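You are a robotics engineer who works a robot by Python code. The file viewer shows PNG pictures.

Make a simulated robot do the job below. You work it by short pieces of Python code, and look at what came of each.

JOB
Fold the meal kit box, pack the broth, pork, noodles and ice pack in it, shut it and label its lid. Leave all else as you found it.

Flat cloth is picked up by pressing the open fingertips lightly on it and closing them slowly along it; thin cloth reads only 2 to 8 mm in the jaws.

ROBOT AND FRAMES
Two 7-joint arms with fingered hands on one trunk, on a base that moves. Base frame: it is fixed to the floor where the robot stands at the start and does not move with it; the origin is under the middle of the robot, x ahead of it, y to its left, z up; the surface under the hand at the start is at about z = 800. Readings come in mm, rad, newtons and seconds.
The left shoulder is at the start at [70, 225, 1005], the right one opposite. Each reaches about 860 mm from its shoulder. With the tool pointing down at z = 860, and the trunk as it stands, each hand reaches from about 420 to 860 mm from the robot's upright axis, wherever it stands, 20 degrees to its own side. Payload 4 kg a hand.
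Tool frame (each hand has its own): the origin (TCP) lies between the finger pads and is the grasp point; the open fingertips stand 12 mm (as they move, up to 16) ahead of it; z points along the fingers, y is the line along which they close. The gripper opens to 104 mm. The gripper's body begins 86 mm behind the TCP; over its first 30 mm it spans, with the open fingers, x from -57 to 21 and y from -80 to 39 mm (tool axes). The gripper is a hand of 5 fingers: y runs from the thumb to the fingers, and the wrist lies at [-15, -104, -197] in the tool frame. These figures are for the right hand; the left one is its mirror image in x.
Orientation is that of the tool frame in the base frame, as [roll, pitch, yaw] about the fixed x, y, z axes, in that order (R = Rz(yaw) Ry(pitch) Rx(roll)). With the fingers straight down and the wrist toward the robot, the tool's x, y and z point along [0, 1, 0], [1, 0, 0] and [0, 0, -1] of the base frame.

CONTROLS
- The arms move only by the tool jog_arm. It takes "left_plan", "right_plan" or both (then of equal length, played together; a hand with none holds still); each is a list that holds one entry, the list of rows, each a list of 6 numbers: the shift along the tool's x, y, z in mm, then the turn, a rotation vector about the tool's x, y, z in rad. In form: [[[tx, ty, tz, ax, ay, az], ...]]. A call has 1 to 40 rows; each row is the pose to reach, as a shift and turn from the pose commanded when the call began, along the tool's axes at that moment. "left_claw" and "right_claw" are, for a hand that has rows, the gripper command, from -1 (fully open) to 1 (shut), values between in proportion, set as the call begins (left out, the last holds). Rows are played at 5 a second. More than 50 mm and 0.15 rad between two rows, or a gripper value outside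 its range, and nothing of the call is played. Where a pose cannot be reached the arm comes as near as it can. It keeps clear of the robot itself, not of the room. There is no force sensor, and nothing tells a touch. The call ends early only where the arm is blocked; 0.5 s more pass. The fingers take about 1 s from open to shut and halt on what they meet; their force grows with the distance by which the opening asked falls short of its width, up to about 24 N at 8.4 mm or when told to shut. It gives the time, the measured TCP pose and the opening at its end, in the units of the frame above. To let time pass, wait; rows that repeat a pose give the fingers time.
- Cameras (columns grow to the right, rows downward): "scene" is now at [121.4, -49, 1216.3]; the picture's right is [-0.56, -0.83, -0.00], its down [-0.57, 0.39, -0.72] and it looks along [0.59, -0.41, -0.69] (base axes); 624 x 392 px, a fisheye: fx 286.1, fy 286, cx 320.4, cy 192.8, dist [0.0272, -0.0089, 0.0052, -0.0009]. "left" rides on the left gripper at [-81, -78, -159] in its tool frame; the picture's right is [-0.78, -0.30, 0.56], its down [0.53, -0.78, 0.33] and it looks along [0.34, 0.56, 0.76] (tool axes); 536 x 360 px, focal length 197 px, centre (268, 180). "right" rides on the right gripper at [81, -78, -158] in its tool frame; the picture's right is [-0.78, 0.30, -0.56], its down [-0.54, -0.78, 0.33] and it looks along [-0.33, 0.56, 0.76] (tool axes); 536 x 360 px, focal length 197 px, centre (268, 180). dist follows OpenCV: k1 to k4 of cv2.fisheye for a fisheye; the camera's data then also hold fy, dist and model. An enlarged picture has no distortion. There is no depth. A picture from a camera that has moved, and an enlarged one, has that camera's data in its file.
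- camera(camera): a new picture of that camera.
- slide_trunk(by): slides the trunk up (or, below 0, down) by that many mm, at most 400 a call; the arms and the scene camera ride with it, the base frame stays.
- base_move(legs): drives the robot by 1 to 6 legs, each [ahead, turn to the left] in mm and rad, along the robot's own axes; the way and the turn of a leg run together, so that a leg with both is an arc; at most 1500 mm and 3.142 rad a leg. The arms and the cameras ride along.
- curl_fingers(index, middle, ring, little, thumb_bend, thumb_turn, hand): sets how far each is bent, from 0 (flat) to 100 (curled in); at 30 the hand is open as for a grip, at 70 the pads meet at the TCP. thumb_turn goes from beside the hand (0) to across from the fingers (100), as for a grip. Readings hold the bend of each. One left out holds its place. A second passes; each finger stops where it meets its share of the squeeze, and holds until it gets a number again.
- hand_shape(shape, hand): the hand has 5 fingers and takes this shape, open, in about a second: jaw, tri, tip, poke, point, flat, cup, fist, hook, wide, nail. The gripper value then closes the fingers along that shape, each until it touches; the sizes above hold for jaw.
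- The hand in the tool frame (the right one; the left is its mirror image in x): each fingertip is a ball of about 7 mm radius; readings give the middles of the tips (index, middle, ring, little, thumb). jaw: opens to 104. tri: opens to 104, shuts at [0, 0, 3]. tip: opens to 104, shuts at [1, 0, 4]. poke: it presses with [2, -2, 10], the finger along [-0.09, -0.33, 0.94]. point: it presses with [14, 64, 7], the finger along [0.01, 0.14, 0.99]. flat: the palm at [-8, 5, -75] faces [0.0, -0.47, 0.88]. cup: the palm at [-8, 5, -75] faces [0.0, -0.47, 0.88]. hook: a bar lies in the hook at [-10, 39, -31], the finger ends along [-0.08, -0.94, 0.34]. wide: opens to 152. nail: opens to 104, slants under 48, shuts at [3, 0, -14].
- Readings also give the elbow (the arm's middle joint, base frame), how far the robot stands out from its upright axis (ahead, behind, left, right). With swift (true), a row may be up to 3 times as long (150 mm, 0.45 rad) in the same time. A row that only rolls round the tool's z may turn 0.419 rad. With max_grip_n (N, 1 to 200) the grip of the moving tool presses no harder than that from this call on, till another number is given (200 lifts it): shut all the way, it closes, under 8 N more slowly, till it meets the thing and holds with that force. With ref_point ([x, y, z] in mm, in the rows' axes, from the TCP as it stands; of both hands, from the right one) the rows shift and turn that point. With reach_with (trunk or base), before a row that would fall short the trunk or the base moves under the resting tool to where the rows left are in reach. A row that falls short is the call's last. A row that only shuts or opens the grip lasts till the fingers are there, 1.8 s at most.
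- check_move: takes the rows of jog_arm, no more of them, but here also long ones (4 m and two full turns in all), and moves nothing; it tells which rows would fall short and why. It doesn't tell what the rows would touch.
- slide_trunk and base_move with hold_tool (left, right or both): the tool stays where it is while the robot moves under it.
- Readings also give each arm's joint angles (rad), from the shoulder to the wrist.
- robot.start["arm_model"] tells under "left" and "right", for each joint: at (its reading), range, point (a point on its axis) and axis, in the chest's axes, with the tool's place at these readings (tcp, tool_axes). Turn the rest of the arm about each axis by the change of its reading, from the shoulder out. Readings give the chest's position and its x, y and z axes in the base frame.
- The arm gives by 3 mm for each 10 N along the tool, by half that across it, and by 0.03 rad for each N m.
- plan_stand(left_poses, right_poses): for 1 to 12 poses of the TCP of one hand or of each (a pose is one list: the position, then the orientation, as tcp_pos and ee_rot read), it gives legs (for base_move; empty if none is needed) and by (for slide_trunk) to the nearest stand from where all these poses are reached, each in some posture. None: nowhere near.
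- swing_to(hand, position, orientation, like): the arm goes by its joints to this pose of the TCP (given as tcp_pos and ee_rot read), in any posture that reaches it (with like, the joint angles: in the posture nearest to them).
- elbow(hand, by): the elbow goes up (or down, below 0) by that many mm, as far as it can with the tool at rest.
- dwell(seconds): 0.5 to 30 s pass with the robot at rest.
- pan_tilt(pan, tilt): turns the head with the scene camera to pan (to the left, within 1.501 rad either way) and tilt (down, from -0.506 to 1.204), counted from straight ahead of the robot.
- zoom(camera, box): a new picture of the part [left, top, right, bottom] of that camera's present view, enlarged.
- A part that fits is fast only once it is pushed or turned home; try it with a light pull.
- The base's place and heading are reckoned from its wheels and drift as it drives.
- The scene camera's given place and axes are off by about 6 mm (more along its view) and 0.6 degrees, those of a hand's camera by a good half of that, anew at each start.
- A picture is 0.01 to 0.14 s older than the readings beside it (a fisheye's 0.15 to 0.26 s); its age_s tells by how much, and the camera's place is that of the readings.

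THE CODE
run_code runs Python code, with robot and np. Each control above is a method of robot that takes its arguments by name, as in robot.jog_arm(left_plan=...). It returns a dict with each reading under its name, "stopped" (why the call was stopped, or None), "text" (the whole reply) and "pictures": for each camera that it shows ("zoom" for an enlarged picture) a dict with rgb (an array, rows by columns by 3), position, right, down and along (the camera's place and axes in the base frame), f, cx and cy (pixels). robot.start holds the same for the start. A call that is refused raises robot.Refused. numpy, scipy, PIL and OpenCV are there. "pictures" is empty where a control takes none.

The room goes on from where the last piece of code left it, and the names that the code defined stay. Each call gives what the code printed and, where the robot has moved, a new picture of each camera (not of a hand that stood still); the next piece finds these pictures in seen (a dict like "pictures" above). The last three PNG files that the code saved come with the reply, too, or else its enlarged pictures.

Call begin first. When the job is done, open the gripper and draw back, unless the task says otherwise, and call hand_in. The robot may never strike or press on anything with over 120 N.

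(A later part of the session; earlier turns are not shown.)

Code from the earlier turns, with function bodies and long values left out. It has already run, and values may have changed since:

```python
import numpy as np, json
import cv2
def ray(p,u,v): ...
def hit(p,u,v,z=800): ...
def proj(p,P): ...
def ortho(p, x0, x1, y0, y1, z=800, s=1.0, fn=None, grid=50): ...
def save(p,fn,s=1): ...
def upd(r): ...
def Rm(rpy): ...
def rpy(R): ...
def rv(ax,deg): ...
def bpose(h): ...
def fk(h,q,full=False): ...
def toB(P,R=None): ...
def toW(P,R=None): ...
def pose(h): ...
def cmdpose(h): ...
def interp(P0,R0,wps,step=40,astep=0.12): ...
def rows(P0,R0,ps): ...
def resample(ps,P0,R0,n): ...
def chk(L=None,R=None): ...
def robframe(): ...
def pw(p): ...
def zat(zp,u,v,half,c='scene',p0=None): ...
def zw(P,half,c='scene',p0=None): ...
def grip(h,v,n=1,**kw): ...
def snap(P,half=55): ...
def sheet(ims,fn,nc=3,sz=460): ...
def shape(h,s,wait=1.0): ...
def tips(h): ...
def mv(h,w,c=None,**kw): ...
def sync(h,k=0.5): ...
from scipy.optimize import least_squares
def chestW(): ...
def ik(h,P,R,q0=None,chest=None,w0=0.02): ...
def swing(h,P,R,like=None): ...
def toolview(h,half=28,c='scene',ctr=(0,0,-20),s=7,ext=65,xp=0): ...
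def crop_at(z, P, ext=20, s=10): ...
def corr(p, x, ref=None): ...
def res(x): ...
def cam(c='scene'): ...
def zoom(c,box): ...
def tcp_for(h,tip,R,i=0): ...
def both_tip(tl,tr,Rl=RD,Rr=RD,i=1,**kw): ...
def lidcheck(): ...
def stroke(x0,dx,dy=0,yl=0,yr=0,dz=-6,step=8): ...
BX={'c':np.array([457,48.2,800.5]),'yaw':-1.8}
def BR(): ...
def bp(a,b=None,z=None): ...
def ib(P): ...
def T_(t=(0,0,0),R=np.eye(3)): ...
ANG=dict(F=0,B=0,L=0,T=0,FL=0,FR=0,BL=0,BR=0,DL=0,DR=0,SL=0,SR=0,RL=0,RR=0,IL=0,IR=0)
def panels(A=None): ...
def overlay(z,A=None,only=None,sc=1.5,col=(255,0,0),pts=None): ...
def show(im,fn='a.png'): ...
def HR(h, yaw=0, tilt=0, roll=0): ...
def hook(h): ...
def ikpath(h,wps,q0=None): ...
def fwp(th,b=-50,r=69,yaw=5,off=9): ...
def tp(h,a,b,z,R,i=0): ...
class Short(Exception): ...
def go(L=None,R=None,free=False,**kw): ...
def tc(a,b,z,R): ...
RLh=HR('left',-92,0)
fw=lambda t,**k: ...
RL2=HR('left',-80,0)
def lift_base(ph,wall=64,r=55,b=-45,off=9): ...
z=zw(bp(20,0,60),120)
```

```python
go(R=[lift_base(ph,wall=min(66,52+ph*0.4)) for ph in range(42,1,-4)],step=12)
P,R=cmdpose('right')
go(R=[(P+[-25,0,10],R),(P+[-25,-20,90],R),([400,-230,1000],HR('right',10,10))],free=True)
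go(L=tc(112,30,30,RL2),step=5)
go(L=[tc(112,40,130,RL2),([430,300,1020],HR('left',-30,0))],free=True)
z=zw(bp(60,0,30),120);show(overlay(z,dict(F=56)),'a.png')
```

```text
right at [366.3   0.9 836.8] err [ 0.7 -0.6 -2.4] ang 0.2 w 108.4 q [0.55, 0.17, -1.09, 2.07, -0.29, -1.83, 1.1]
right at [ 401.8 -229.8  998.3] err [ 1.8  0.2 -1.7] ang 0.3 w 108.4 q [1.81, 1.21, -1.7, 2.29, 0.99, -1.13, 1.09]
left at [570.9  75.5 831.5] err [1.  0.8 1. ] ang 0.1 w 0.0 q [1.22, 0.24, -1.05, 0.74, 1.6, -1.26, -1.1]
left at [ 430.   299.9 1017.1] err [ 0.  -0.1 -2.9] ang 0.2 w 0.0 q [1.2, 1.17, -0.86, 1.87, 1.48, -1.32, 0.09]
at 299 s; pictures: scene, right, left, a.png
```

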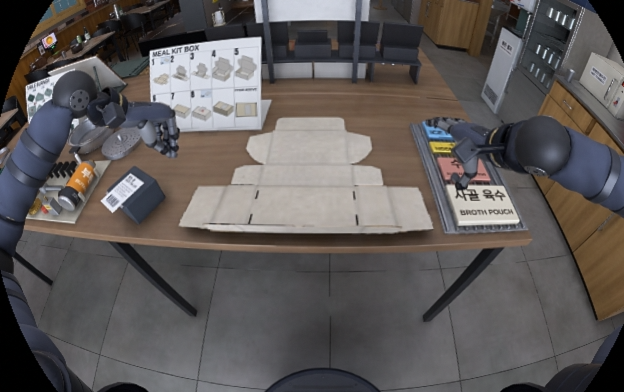

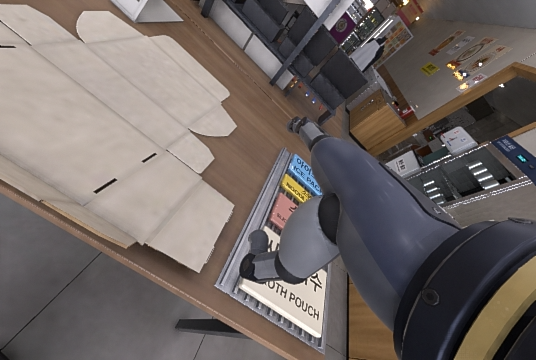

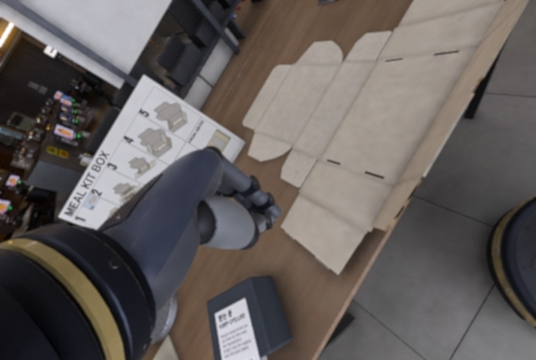

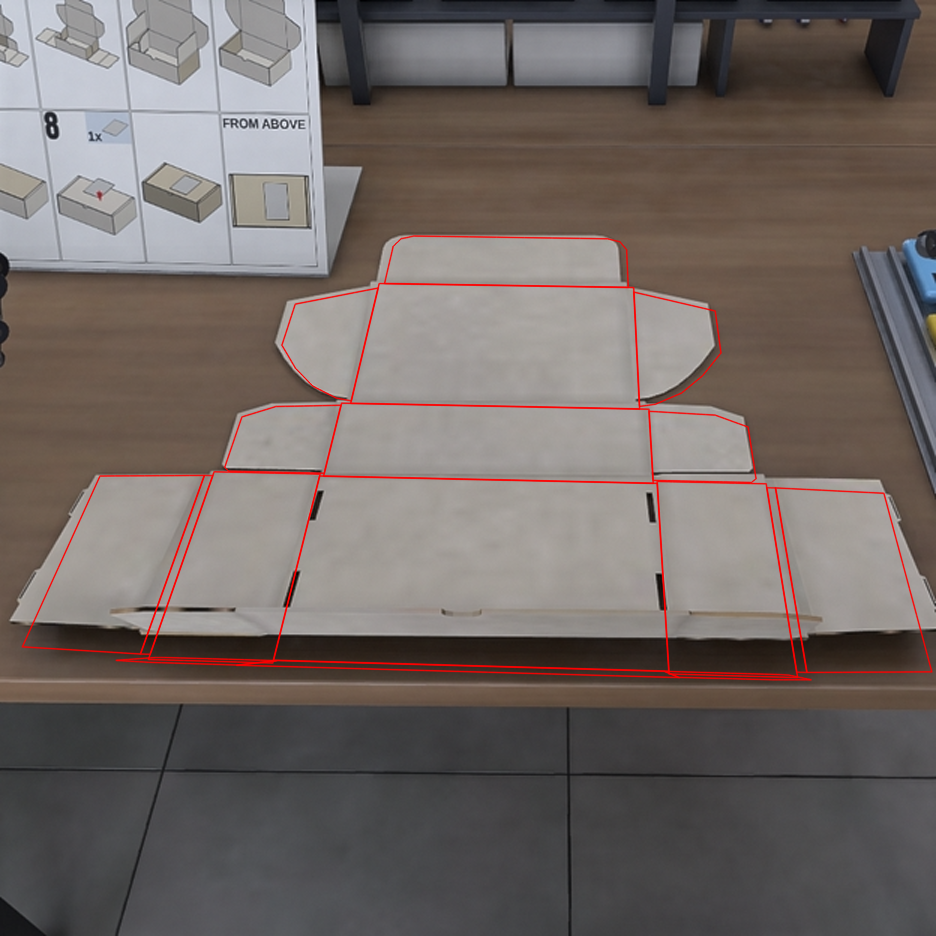

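```python
r=upd(robot.base_move(legs=[[90,0]]));CMD={'left':None,'right':None}
print(toW(np.r_[r['robot x, y, heading'][:2],0]))
upd(robot.curl_fingers(index=0,middle=0,ring=0,little=0,thumb_bend=0,thumb_turn=0,hand='right'));r=upd(robot.dwell(seconds=4));print(r['right_fingertips'])
RL3=HR('left',-45,0)
ikpath('left',[tc(20,30,100,RL3),tc(20,30,8,RL3),tc(-45,20,8,HR('left',-20,10))])
def bwp(th,r,yaw,b=-108,off=9,tilt=19):
    t=np.radians(th);u=np.array([np.cos(t),0,np.sin(t)]);n=np.array([np.sin(t),0,-np.cos(t)])
    return tp('right',*(np.array([82,b,0])+r*u+off*n),HR('right',yaw,tilt),0)
ikpath('right',[bwp(7,170,65,b=-215),bwp(7,170,65),bwp(35,130,80),bwp(60,95,92),bwp(90,92,95),bwp(132,92,95)])
go(L=[tc(10,40,150,RL3),tc(10,40,45,RL3)],free=True)
go(L=tc(10,40,9,RL3),step=6)
z=zw(bp(60,-30,30),130);show(overlay(z,dict(F=56,B=12)),'a.png')
```

```text
[-7.1  1.5  0. ]
[[12.1, 95.9, -25.1], [-10.6, 105.9, -19.3], [-33.5, 96.7, -24.1], [-54.3, 76.4, -35.8], [106.5, -45.6, -90.2]]
[478.0, 78.0, 900.0] [1.05, 0.74, -1.08, 2.06, 1.05, -1.24, 0.38] e 0.0 0.0 elb [288.0, 435.0, 1018.0] wr [417.0, 164.0, 1098.0]
[478.0, 78.0, 808.0] [0.89, 0.73, -1.17, 1.98, 0.88, -1.07, 0.34] e 0.0 0.0 elb [266.0, 434.0, 981.0] wr [417.0, 164.0, 1006.0]
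[413.0, 70.0, 808.0] [0.54, 0.7, -1.1, 2.33, 0.17, -1.34, 0.94] e 0.0 0.0 elb [206.0, 425.0, 916.0] wr [291.0, 134.0, 985.0]
[676.0, -254.0, 757.0] [0.99, 0.51, -0.84, 0.57, 1.97, -1.12, -1.52] e 0.2 0.1 elb [316.0, -371.0, 987.0] wr [615.0, -406.0, 910.0]
[679.0, -147.0, 757.0] [0.95, 0.44, -0.92, 0.78, 1.88, -0.92, -1.29] e 0.0 0.0 elb [318.0, -348.0, 970.0] wr [619.0, -299.0, 910.0]
[642.0, -149.0, 813.0] [1.01, 0.51, -0.92, 0.9, 1.93, -1.17, -1.35] e 0.0 0.0 elb [319.0, -370.0, 991.0] wr [623.0, -312.0, 965.0]
[603.0, -147.0, 823.0] [1.01, 0.53, -0.93, 0.96, 1.97, -1.33, -1.43] e 0.0 0.0 elb [316.0, -378.0, 994.0] wr [619.0, -309.0, 976.0]
[561.0, -144.0, 838.0] [0.96, 0.64, -0.92, 1.2, 1.98, -1.31, -1.35] e 0.0 0.0 elb [292.0, -409.0, 990.0] wr [585.0, -306.0, 990.0]
[497.0, -142.0, 820.0] [0.81, 0.79, -0.92, 1.5, 1.98, -1.19, -1.28] e 0.0 0.0 elb [246.0, -447.0, 978.0] wr [521.0, -304.0, 972.0]
left at [469.3  86.8 846.1] err [ 1.  -1.   0.6] ang 0.2 w 0.0 q [0.94, 0.78, -1.14, 2.06, 0.95, -1.12, 0.36]
left at [469.8  85.5 813.6] err [ 1.5 -2.3  4.1] ang 0.4 w 0.0 q [0.9, 0.78, -1.19, 2.02, 0.89, -1.04, 0.36]
at 311 s; pictures: scene, right, left, a.png
```

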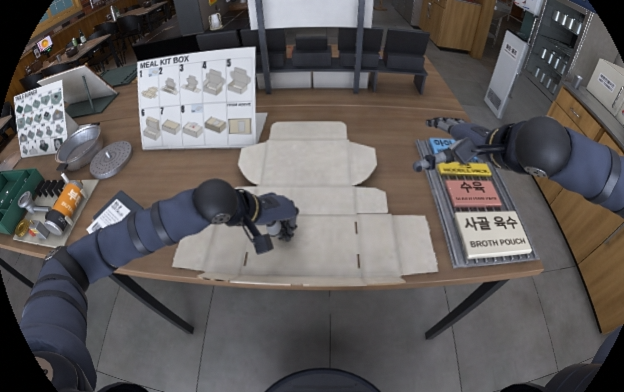

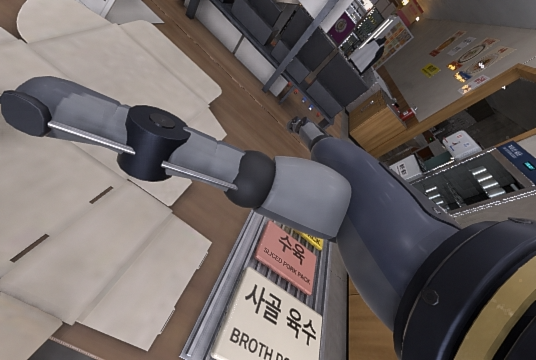

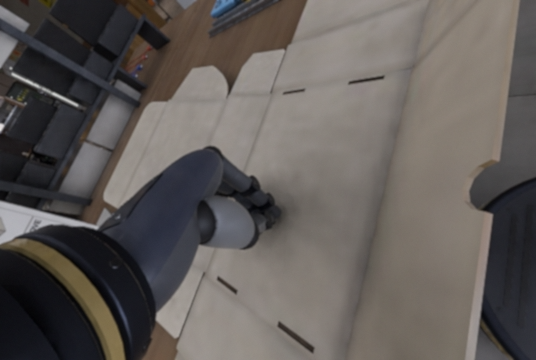

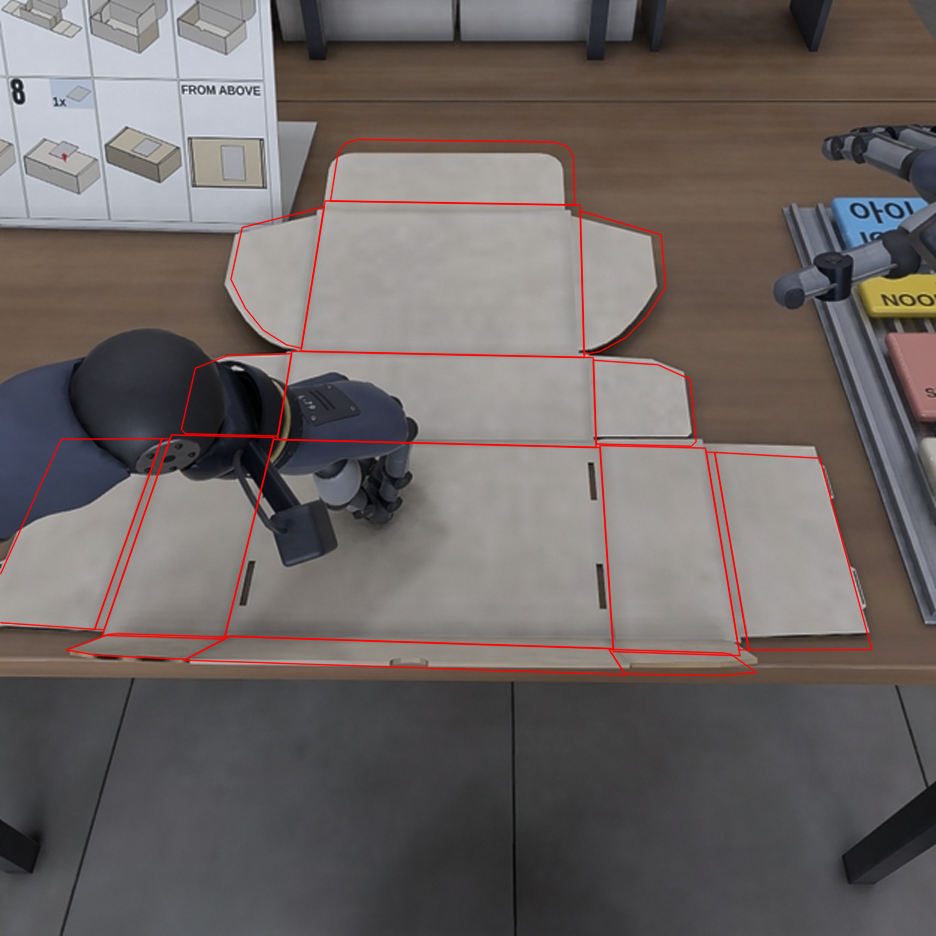

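```python
SLOT=np.array([[44,122.5],[-44,122.5],[44,-122.5],[-44,-122.5]])
def fitbox(z,use=(0,1,2,3),rad=16,apply=True):
    A=[];B=[]
    for i in use:
        c=bp(*SLOT[i],0);s=4
        im=ortho(z,c[0]-17-rad,c[0]+17+rad,c[1]-rad,c[1]+rad,z=800.5,s=s,grid=0).astype(float).mean(2)
        m=(im<(np.median(im)+im.min())/2).astype(np.uint8);n,lab,st,ce=cv2.connectedComponentsWithStats(m)
        ok=[k for k in range(1,n) if 28*s<st[k,3]<38*s and st[k,2]<12*s]
        if not ok: print('slot',i,'not found',st[1:,2:4].tolist());continue
        k=ok[0];B.append([c[0]+17+rad-ce[k][1]/s,c[1]+rad-ce[k][0]/s]);A.append(SLOT[i])
    A=np.array(A);B=np.array(B)
    if len(A)<2: return
    f=lambda x:(A@rv([0,0,1],x[2])[:2,:2].T+x[:2]-B).ravel()
    s=least_squares(f,[*BX['c'][:2],BX['yaw']]);print('box',s.x,'res',f(s.x))
    if apply: BX['c'][:2]=s.x[:2];BX['yaw']=s.x[2]
fitbox(z,use=(1,2,3))
P,R=bwp(5,175,65,b=-215)
go(R=[([480,-280,1000],HR('right',50,15)),(P+[0,0,120],R),(P+[0,0,15],R)],free=True)
print(ib(tips('right')))
pr=cam('right');zr=zw(bp(230,-160,15),60,'right',pr);show(overlay(zr,dict(F=56,B=10,L=-3)),'a.png')
```

```text
box [461.2  48.7  -0.5] res [ 0.  -0.2  0.3  0.  -0.3  0.2]
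right at [ 692.9 -247.6  767.8] err [1.1 0.6 1. ] ang 0.4 w 168.5 q [1.16, 0.41, -1.26, 0.28, 2.39, -1.15, -1.69]
[[ 258.  -214.5   22.5]
 [ 283.3 -213.8   20.5]
 [ 299.7 -232.8   22.1]
 [ 308.8 -262.5   26.5]
 [ 106.  -315.1   36. ]]
at 316 s; pictures: scene, right, a.png
```

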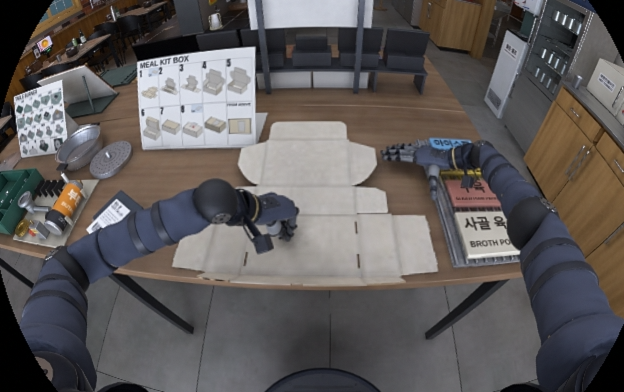

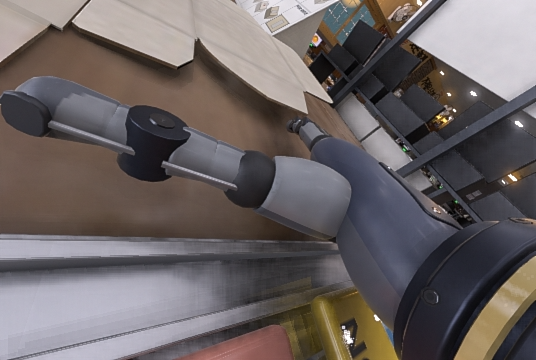

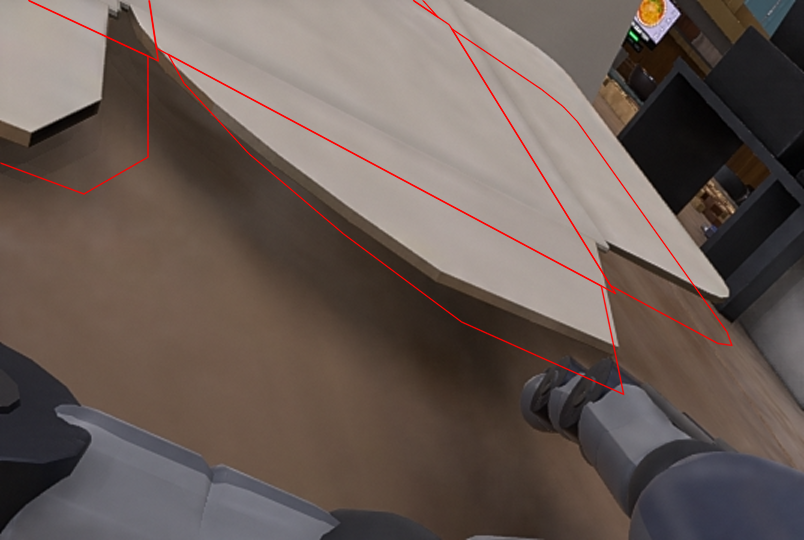

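```python
R=HR('right',65,20)
go(R=[tp('right',255,-205,13,R),tp('right',250,-170,13,R)],step=12)
print(ib(tips('right')))
go(R=[tp('right',245,-110,14,R)],step=12)
go(R=[bwp(th,np.interp(th,[8,20,40,60],[163,150,115,95]),np.interp(th,[8,20,40,60],[66,74,86,92])) for th in range(10,61,5)],step=14)
print(ib(tips('right')[0]),ib(tips('left')[0]))
z=zw(bp(60,-30,80),130);show(overlay(z,dict(F=56,B=60)),'a.png')
```

```text
right at [ 684.8 -202.1  756.9] err [-0.8  0.3 -0.2] ang 0.1 w 168.5 q [1.1, 0.47, -1.26, 0.55, 2.35, -0.99, -1.57]
[[ 250.4 -170.5   10. ]
 [ 274.7 -169.    10.6]
 [ 291.1 -188.1   12. ]
 [ 300.2 -217.8   16.1]
 [  97.4 -270.5   24.7]]
right at [ 678.7 -142.4  760.3] err [-1.3 -0.9 -0.4] ang 0.2 w 167.9 q [1.1, 0.48, -1.35, 0.75, 2.34, -0.82, -1.44]
right at [ 610.5 -141.1  827.7] err [ 0.7  0.1 -2.5] ang 0.7 w 166.9 q [1.22, 0.55, -1.37, 0.88, 2.34, -1.23, -1.55]
[ 130.1 -104.    89.6] [ 3.7 30.2 11.5]
at 322 s; pictures: scene, right, a.png
```

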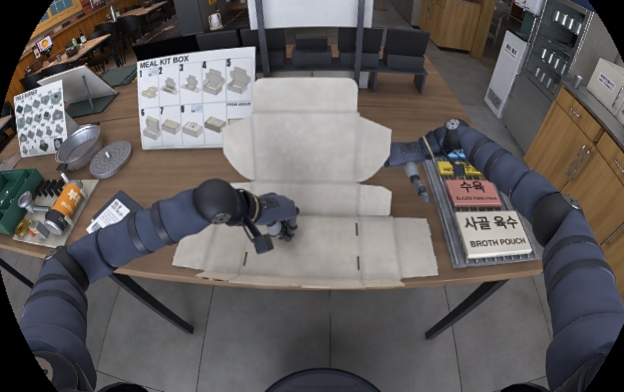

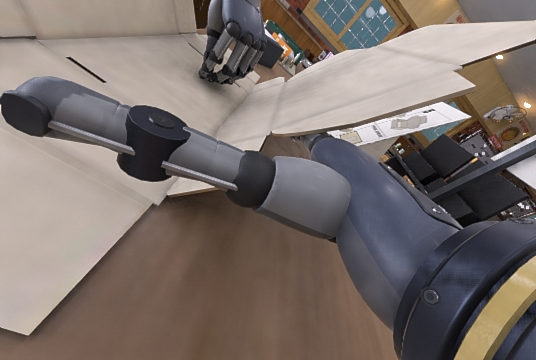

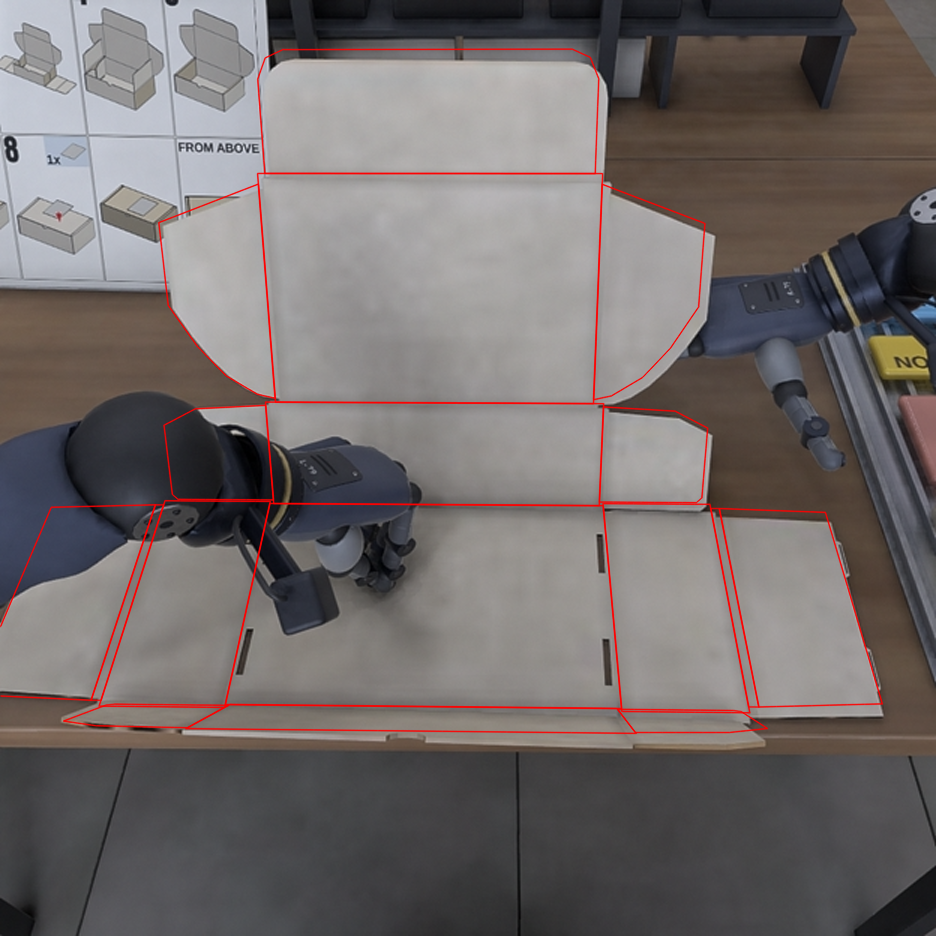

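```python
fitbox(z,use=(1,2,3))
go(L=tc(5,35,7,RL3),step=6)
go(R=[bwp(th,92,95) for th in range(65,91,5)],step=14)
RL4=HR('left',-20,10)
chk(L=[tc(-42,15,7,RL4)])
go(L=tc(-42,15,7,RL4),step=8,astep=0.06)
print(ib(tips('right')[0]),ib(tips('left')))
z=zw(bp(40,-30,100),140);show(overlay(z,dict(F=52,B=88)),'a.png')
```

```text
box [458.8  48.7  -1.8] res [-0.  -0.1  0.2 -0.  -0.2  0.1]
left at [467.5  82.2 813.8] err [ 2.6 -1.3  6.3] ang 0.5 w 0.0 q [0.9, 0.78, -1.19, 2.03, 0.88, -1.05, 0.37]
right at [ 569.7 -148.9  828.2] err [ 1.1 -1.6 -0.7] ang 0.5 w 168.7 q [1.19, 0.7, -1.39, 1.14, 2.34, -1.15, -1.5]
every row is in reach
left fingertips at the last pose, as now bent (base frame): [[1036.0, -127.0, 804.0], [1048.0, -138.0, 804.0], [1060.0, -151.0, 808.0], [1071.0, -161.0, 820.0], [1044.0, -130.0, 807.0]]
left at [419.7  63.2 813. ] err [ 2.4 -1.8  5.5] ang 1.0 w 0.0 q [0.62, 0.7, -1.17, 2.32, 0.17, -1.34, 0.99]
[  93.1 -110.3   84.5] [[-38.4   6.5   8.5]
 [-33.7  21.6   8.8]
 [-26.3  38.6  14.1]
 [-22.6  52.8  25.4]
 [-37.9  14.4  12.9]]
at 328 s; pictures: scene, right, left, a.png
```

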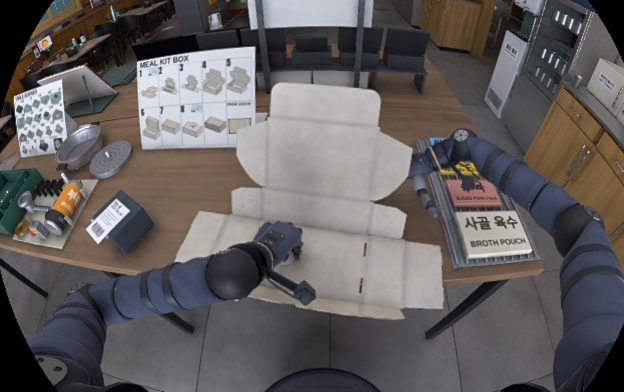

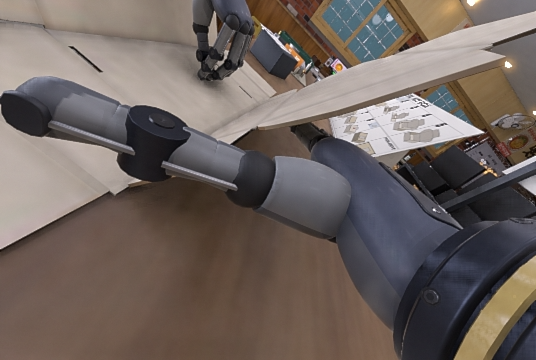

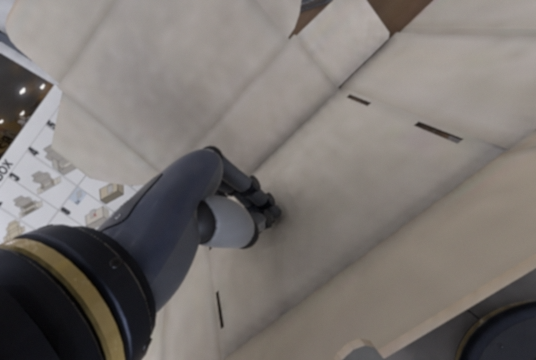

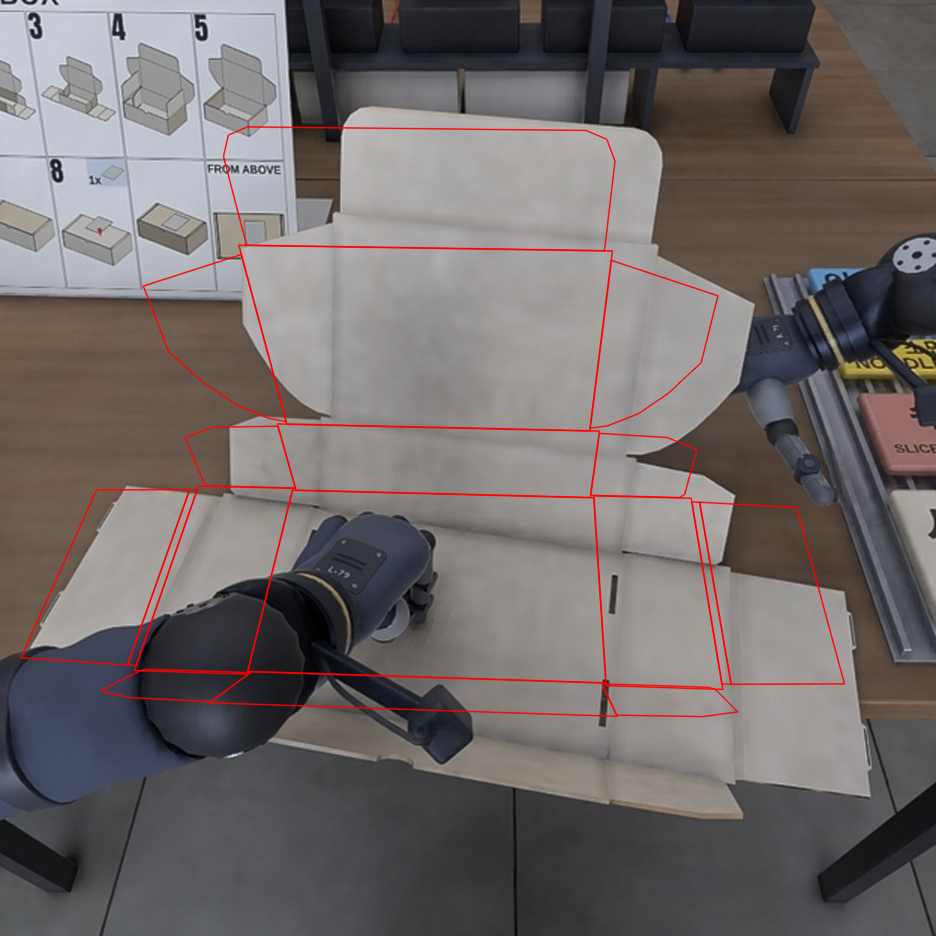

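```python
def fitpts(obs,names,pose_free=True,apply=True):
    """obs: list of (pic,scale,panel,(x,y),(u,v))"""
    c0=BX['c'].copy();y0=BX['yaw']
    def f(x):
        A=dict(ANG);A.update(zip(names,x[3:]));pn=panels(A);o=[]
        Rz=rv([0,0,1],x[2])
        for pic,sc,n,xy,uv in obs:
            M=pn[n][0];P=np.r_[x[:2],c0[2]]+Rz@(M[:3,:3]@np.r_[xy,0]+M[:3,3])
            o+=list((proj(pic,P)-np.array(uv)/sc)*np.linalg.norm(P-pic['position'])/pic['f'])
        w=0.01 if pose_free else 100
        return np.r_[o,w*(x[:3]-[c0[0],c0[1],y0]),0.002*(x[3:]-[ANG[n] for n in names])]
    s=least_squares(f,[c0[0],c0[1],y0]+[ANG[n] for n in names])
    print('pose',s.x[:3],dict(zip(names,np.round(s.x[3:],1).tolist())),'res',f(s.x)[:2*len(obs)])
    if apply:
        BX['c'][:2]=s.x[:2];BX['yaw']=s.x[2];ANG.update(zip(names,s.x[3:]))
ANG.update(F=52,B=70)
fitpts([(z,1.5,'base',(44,-122.5),(613,594)),(z,1.5,'base',(-44,-122.5),(603,704)),(z,1.5,'IL',(77,80),(127,486)),(z,1.5,'IR',(77,-80),(845,591)),
 (z,1.5,'IR',(-77,-80),(870,797)),(z,1.5,'L',(163,118),(334,213)),(z,1.5,'L',(163,-118),(657,244)),(z,1.5,'L',(0,-118),(636,456)),(z,1.5,'F',(-81.5,-125.5),(609,803))],['B','L','F'])
show(overlay(z));print(ib(tips('right')[0]),ib(tips('left')[0]))
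```

```text
pose [421.9  37.6 -10. ] {'B': 55.1, 'L': 10.1, 'F': 53.8} res [ 1.1  0.   1.4 -0.2  1.2 -0.5  0.4  0.7  2.1  1.9 -1.2 -1.9  1.5 -1.  -7.7 -1.4  0.5  0.1]
[142.3 -78.5  84.5] [-4.5 18.3  8.5]
at 328 s; pictures: a.png
```

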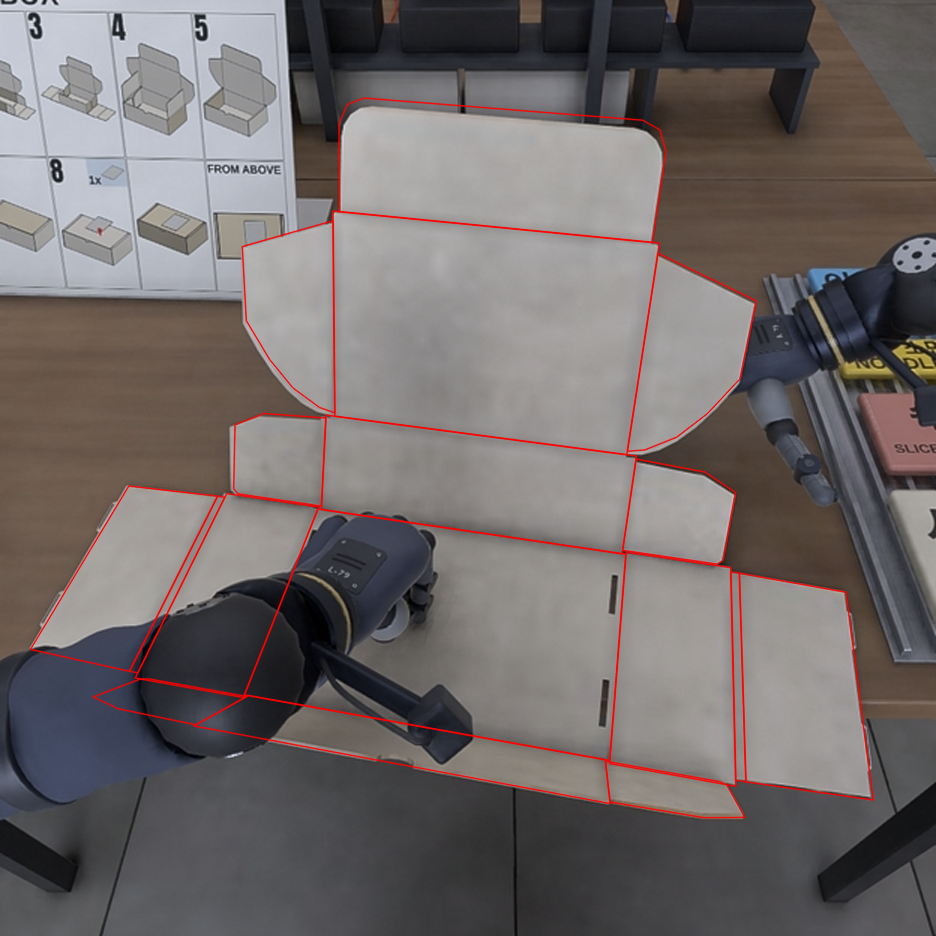

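```python
Rr=cmdpose('right')[1]
go(R=[tp('right',165,-90,80,Rr),tp('right',190,-215,100,Rr)],step=20,free=True)
RL5=HR('left',-10,22)
go(L=tc(-4,22,22,cmdpose('left')[1]),step=5)
go(L=[tc(40,-45,24,RL5),tc(66,-45,16,RL5)],step=15,free=True)
print(ib(tips('left')))
P,R=cmdpose('left')
go(L=(P+[55,8,0],R),step=10)
z=zw(bp(60,0,80),140);show(overlay(z),'a.png')
```

```text
right at [ 594.9 -290.6  840.5] err [ 1.4 -0.2 -1.5] ang 0.2 w 168.7 q [1.24, 0.68, -1.32, 0.64, 2.36, -1.56, -1.79]
left at [421.9  57.8 822.1] err [ 0.1 -2.2 -0.4] ang 0.3 w 0.0 q [0.66, 0.68, -1.17, 2.31, 0.21, -1.38, 1.0]
left at [480.2 -19.1 814.9] err [ 1.1 -0.9 -1.6] ang 0.2 w 0.0 q [0.65, 0.44, -1.23, 2.07, -0.09, -1.26, 1.06]
[[ 70.2 -52.4  11.2]
 [ 74.3 -37.2  12.1]
 [ 75.7 -18.5  16.5]
 [ 74.9  -3.4  27.2]
 [ 68.5 -44.3  15. ]]
left at [534.1 -10.4 814.6] err [-0.4  0.2 -1.3] ang 0.1 w 0.0 q [0.73, 0.44, -1.19, 1.92, 0.01, -1.14, 1.02]
at 335 s; pictures: scene, right, left, a.png
```

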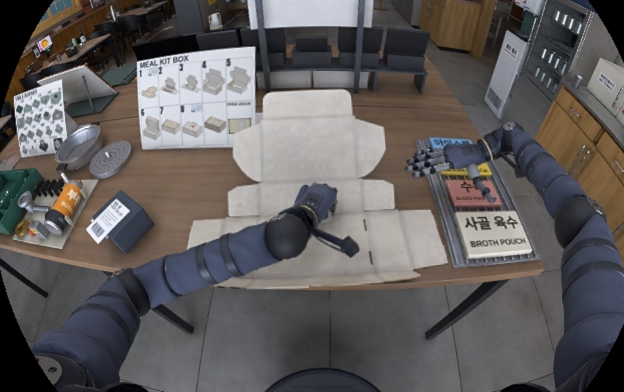

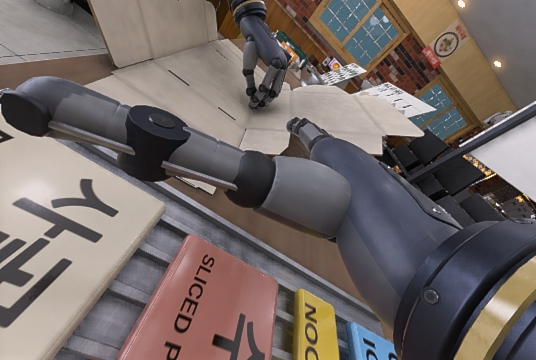

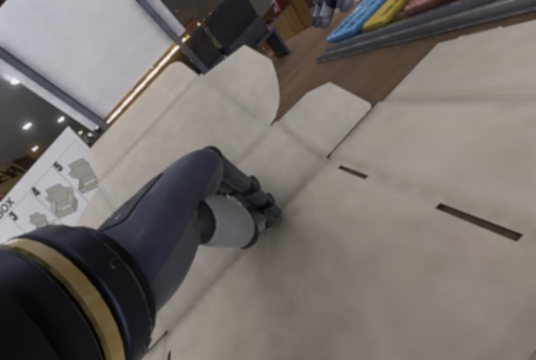

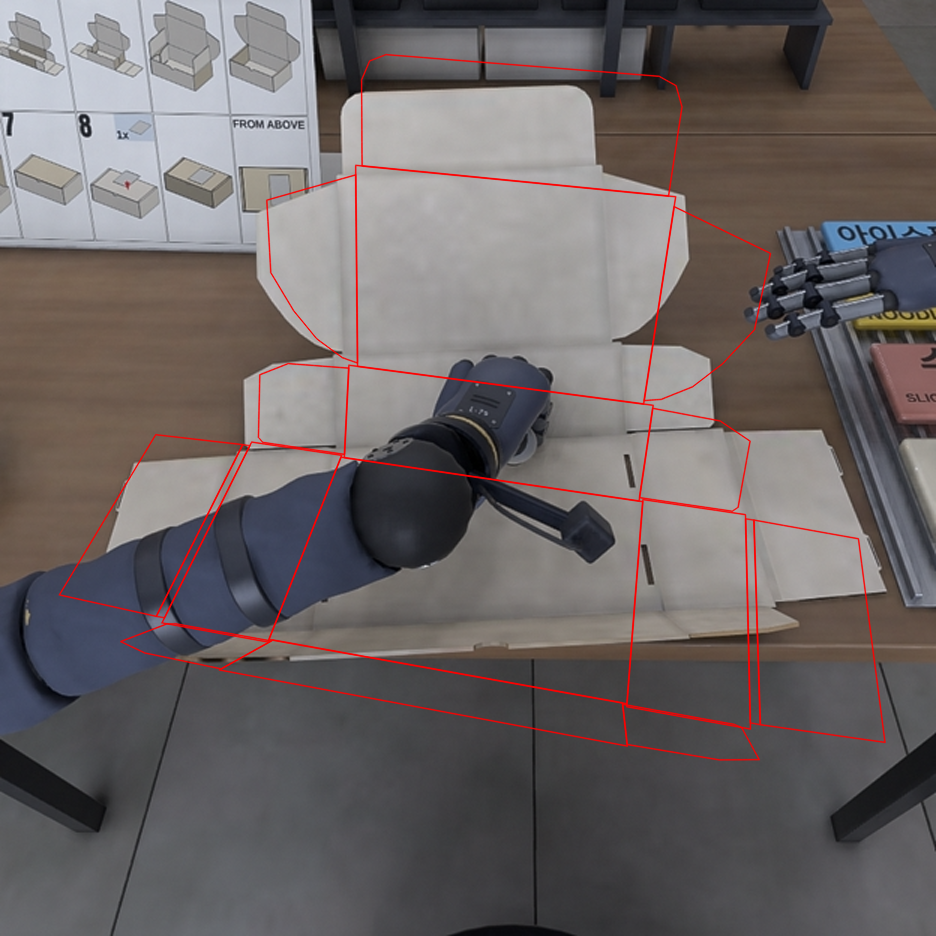

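```python
ANG.update(B=45,L=5)
fitpts([(z,1.5,'base',(44,-122.5),(630,471)),(z,1.5,'base',(-44,-122.5),(648,564)),(z,1.5,'IL',(77,80),(135,463)),(z,1.5,'IR',(77,-80),(823,430)),
 (z,1.5,'IR',(-77,-80),(885,592)),(z,1.5,'L',(163,118),(340,172)),(z,1.5,'L',(163,-118),(602,165)),(z,1.5,'B',(81.5,-125.5),(622,343)),(z,1.5,'F',(-81.5,-125.5),(690,638))],['B','L','F'])
P,R=cmdpose('left')
RL4=HR('left',-20,10)
go(L=[(P+[-20,0,15],R),tc(-42,0,30,RL4)],step=20,free=True)
go(L=tc(-42,0,6,RL4),step=6)
z=zw(bp(60,0,80),140);fitbox(z,use=(0,2,3));show(overlay(z),'a.png')
```

```text
pose [459.8  23.7   3.3] {'B': 37.1, 'L': -1.7, 'F': 53.3} res [-0.1 -0.5 -0.2  0.7  0.5 -1.2 -0.8  0.   2.7  0.9 -0.8  1.4 -0.4 -1.1 -0.8 -1.  -0.5  0. ]
left at [418.   21.1 827.9] err [ 0.1 -0.2 -2.6] ang 0.2 w 0.0 q [0.66, 0.49, -1.19, 2.28, 0.12, -1.57, 1.05]
left at [417.3  20.4 813.4] err [-0.6 -0.9  6.9] ang 0.6 w 0.0 q [0.63, 0.5, -1.21, 2.25, 0.07, -1.52, 1.06]
box [460.6  24.3   3.7] res [-0.  -0.3  0.3  0.3 -0.3  0. ]
at 338 s; pictures: scene, left, a.png
```

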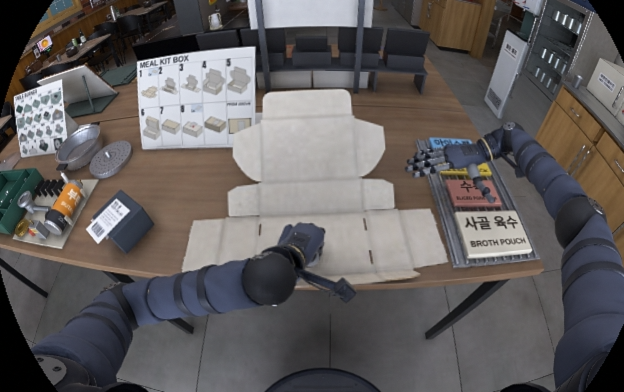

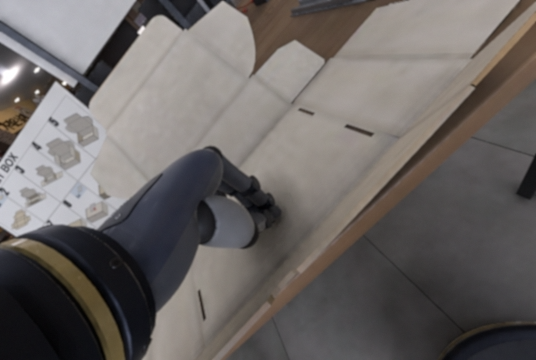

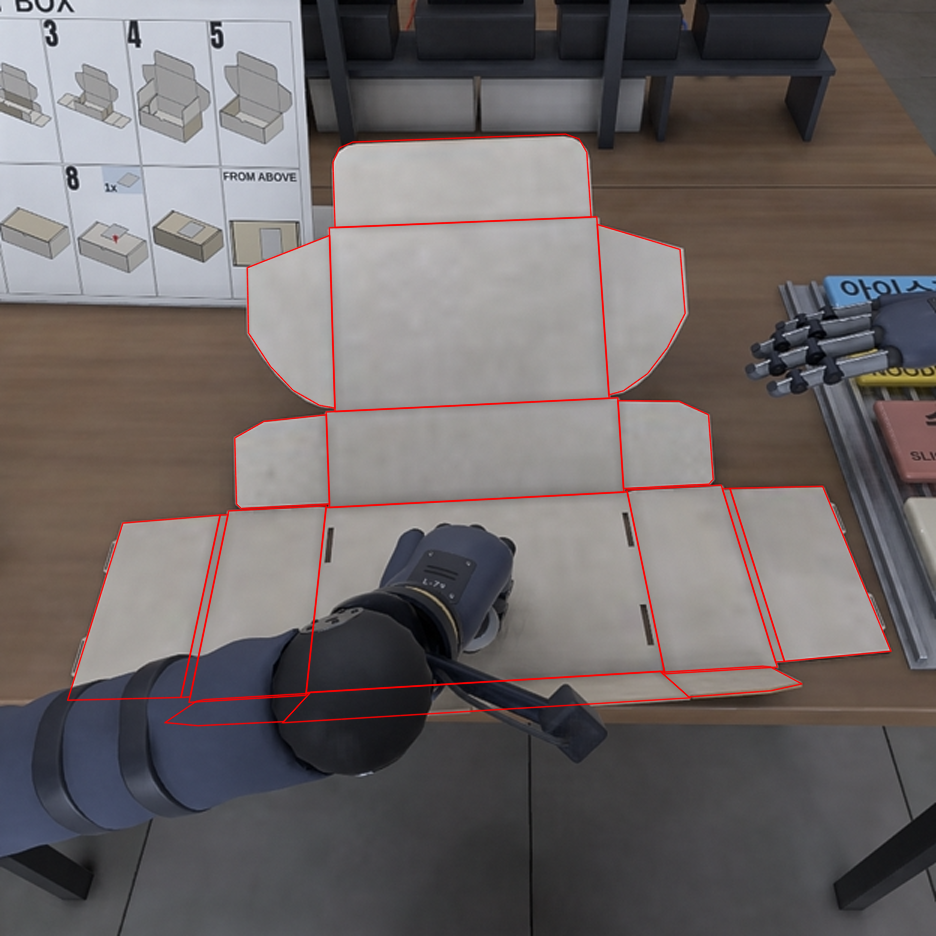

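```python
go(L=tc(-42,0,28,RL4),step=8)
go(L=tc(-40,-70,28,RL4),free=True)
go(L=tc(-40,-70,6,RL4),step=6)
Rr=HR('right',85,19)
go(R=[tp('right',205,-215,55,Rr)],free=True)
go(R=[bwp(28,125,85,b=-100)],step=20,free=True)
def bw2(th): return bwp(th,np.interp(th,[30,45,65],[125,105,92]),np.interp(th,[30,60,90],[85,94,98]),b=np.interp(th,[30,70],[-100,-88]))
go(R=[bw2(th) for th in range(33,86,4)],step=14)
print(ib(tips('right')[0]),ib(tips('left')[0]))
z=zw(bp(60,0,80),140);ANG.update(B=83,L=0);fitbox(z,use=(0,1,2,3));show(overlay(z),'a.png')
```

```text
left at [417.7  21.2 828.8] err [-0.9 -0.4  0.3] ang 0.2 w 0.0 q [0.66, 0.5, -1.2, 2.28, 0.11, -1.57, 1.06]
left at [423.6 -47.7 828.5] err [-1.6  0.4  0. ] ang 0.3 w 0.0 q [0.71, 0.27, -1.25, 2.12, 0.06, -1.64, 1.07]
left at [426.4 -47.4 813.5] err [1.2 0.7 7. ] ang 0.6 w 0.0 q [0.68, 0.28, -1.27, 2.09, 0.03, -1.58, 1.08]
right at [ 622.7 -281.4  828.3] err [-66.7 -21.9  27.5] ang 3.1 w 168.7 q [1.29, 0.43, -1.33, 0.16, 2.33, -1.69, -1.94]
TEXT: ['right hand out of reach, approached as far as the arm can: row 1 (row 1: the arm is stretched; short by 5.0 mm and 0.0 rad)']
Traceback (most recent call last):
  File "code49", line 6, in <module>
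    go(R=[tp('right',205,-215,55,Rr)],free=True)
    ~~^^^^^^^^^^^^^^^^^^^^^^^^^^^^^^^^^^^^^^^^^^
  File "code35", line 10, in go
    raise Short()
Short
at 342 s; pictures: scene, right, left
```

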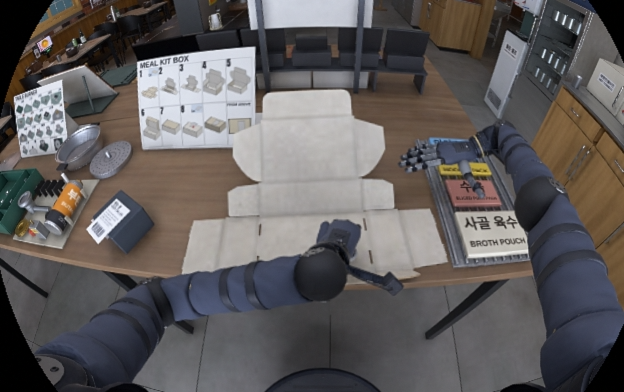

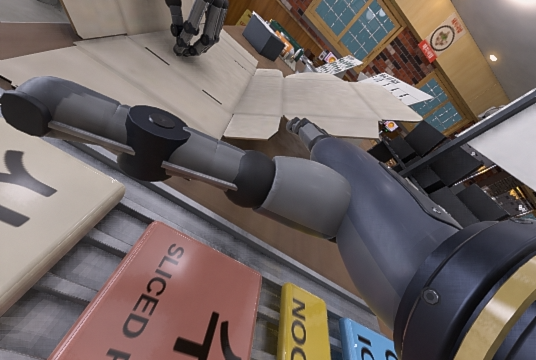

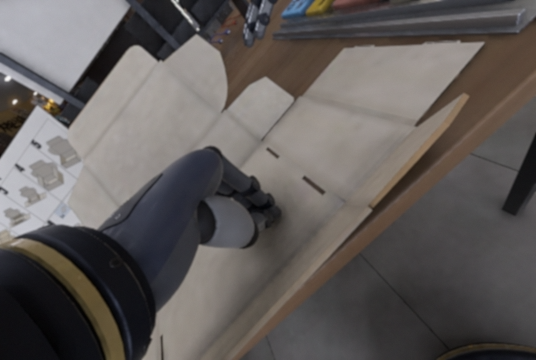

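```python
def bw2(th): return bwp(th,np.interp(th,[25,45,65],[112,100,92]),np.interp(th,[25,45,60,90],[76,85,92,97]),b=np.interp(th,[30,70],[-100,-88]))
w=[tp('right',180,-212,50,HR('right',62,19)),tp('right',185,-160,42,HR('right',68,19)),bw2(25),bw2(45),bw2(60),bw2(90)]
ikpath('right',w)
go(R=w[:3],step=20,free=True)
go(R=[bw2(th) for th in range(29,86,4)],step=14)
print(ib(tips('right')[0]),ib(tips('left')[0]))
z=zw(bp(60,0,80),140);ANG.update(B=83,L=0);fitbox(z,use=(0,1,2,3));show(overlay(z),'a.png')
```

```text
[631.0, -256.0, 796.0] [1.1, 0.8, -1.32, 0.99, 2.36, -0.93, -1.45] e 0.0 0.0 elb [281.0, -446.0, 1031.0] wr [578.0, -410.0, 948.0]
[641.0, -205.0, 788.0] [1.12, 0.66, -1.34, 0.88, 2.35, -0.99, -1.49] e 0.0 0.0 elb [309.0, -410.0, 1024.0] wr [604.0, -365.0, 940.0]
[651.0, -147.0, 785.0] [1.16, 0.46, -1.35, 0.69, 2.34, -1.1, -1.58] e 0.0 0.0 elb [341.0, -354.0, 1022.0] wr [637.0, -310.0, 937.0]
[636.0, -143.0, 810.0] [1.21, 0.45, -1.36, 0.67, 2.34, -1.26, -1.63] e 0.0 0.0 elb [348.0, -350.0, 1035.0] wr [647.0, -307.0, 963.0]
[623.0, -138.0, 823.0] [1.24, 0.42, -1.37, 0.64, 2.34, -1.37, -1.68] e 0.0 0.0 elb [354.0, -342.0, 1042.0] wr [654.0, -299.0, 975.0]
[584.0, -136.0, 838.0] [1.23, 0.55, -1.38, 0.91, 2.33, -1.34, -1.62] e 0.0 0.0 elb [336.0, -381.0, 1045.0] wr [629.0, -294.0, 990.0]
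right at [ 650.3 -146.9  786.8] err [-0.9 -0.3  1.9] ang 0.3 w 169.3 q [1.17, 0.47, -1.36, 0.7, 2.35, -1.1, -1.57]
right at [ 590.1 -138.9  835.2] err [-1.4 -1.4  0.4] ang 0.5 w 167.5 q [1.24, 0.55, -1.38, 0.89, 2.34, -1.34, -1.61]
[ 98.3 -91.1  86.2] [-37.6 -76.4   9.7]
slot 1 not found [[14, 36], [1, 1], [82, 102]]
box [461.   24.3   3.7] res [-0.  -0.2  0.3  0.2 -0.3  0. ]
at 348 s; pictures: scene, right, a.png
```

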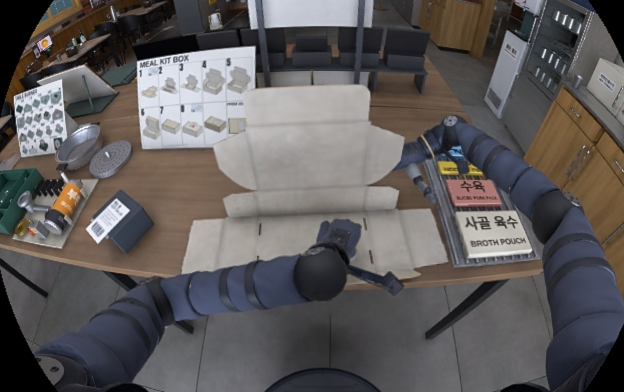

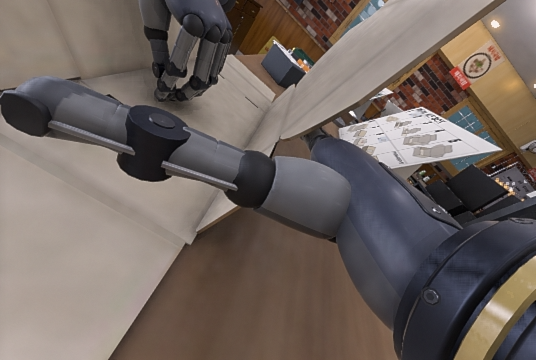

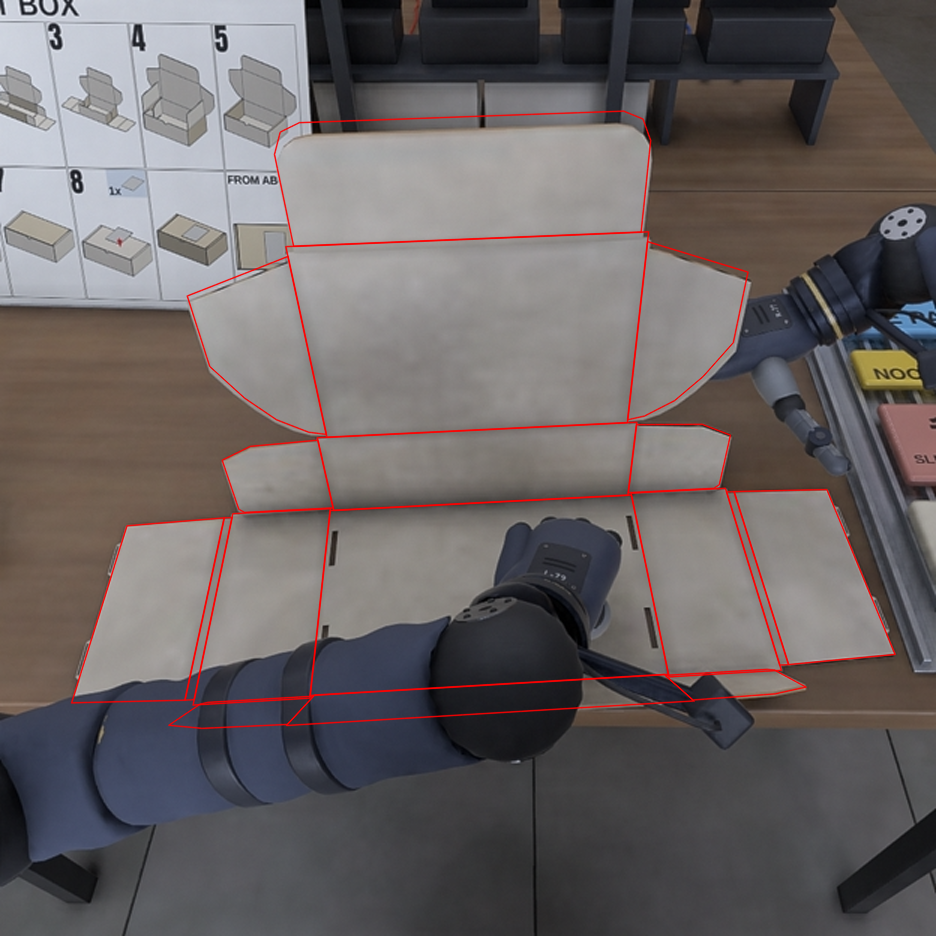

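```python
go(R=[bw2(th) for th in range(88,129,4)],step=14)
print(ib(tips('right')[0]),ib(tips('left')[0]))
z=zw(bp(20,0,100),150);ANG.update(B=128,L=0);show(overlay(z),'a.png')
upd(robot.dwell(seconds=1))
go(R=[bw2(th) for th in range(124,65,-6)],step=14)
z=zw(bp(60,0,80),140);ANG.update(B=85,L=0);fitbox(z,use=(0,2,3));show(overlay(z),'b.png')
```

```text
right at [ 525.4 -139.9  827.4] err [-1.1 -0.4  0.4] ang 0.3 w 172.0 q [1.16, 0.74, -1.38, 1.28, 2.31, -1.19, -1.52]
[ 35.1 -84.2  89.9] [-38.1 -76.5   9.7]
right at [ 606.2 -136.1  829.1] err [-0.9  1.3  1.3] ang 0.4 w 169.0 q [1.23, 0.49, -1.36, 0.78, 2.32, -1.35, -1.64]
box [461.1  24.5   3.7] res [-0.  -0.2  0.2  0.1 -0.2  0. ]
at 356 s; pictures: scene, right, a.png, b.png
```

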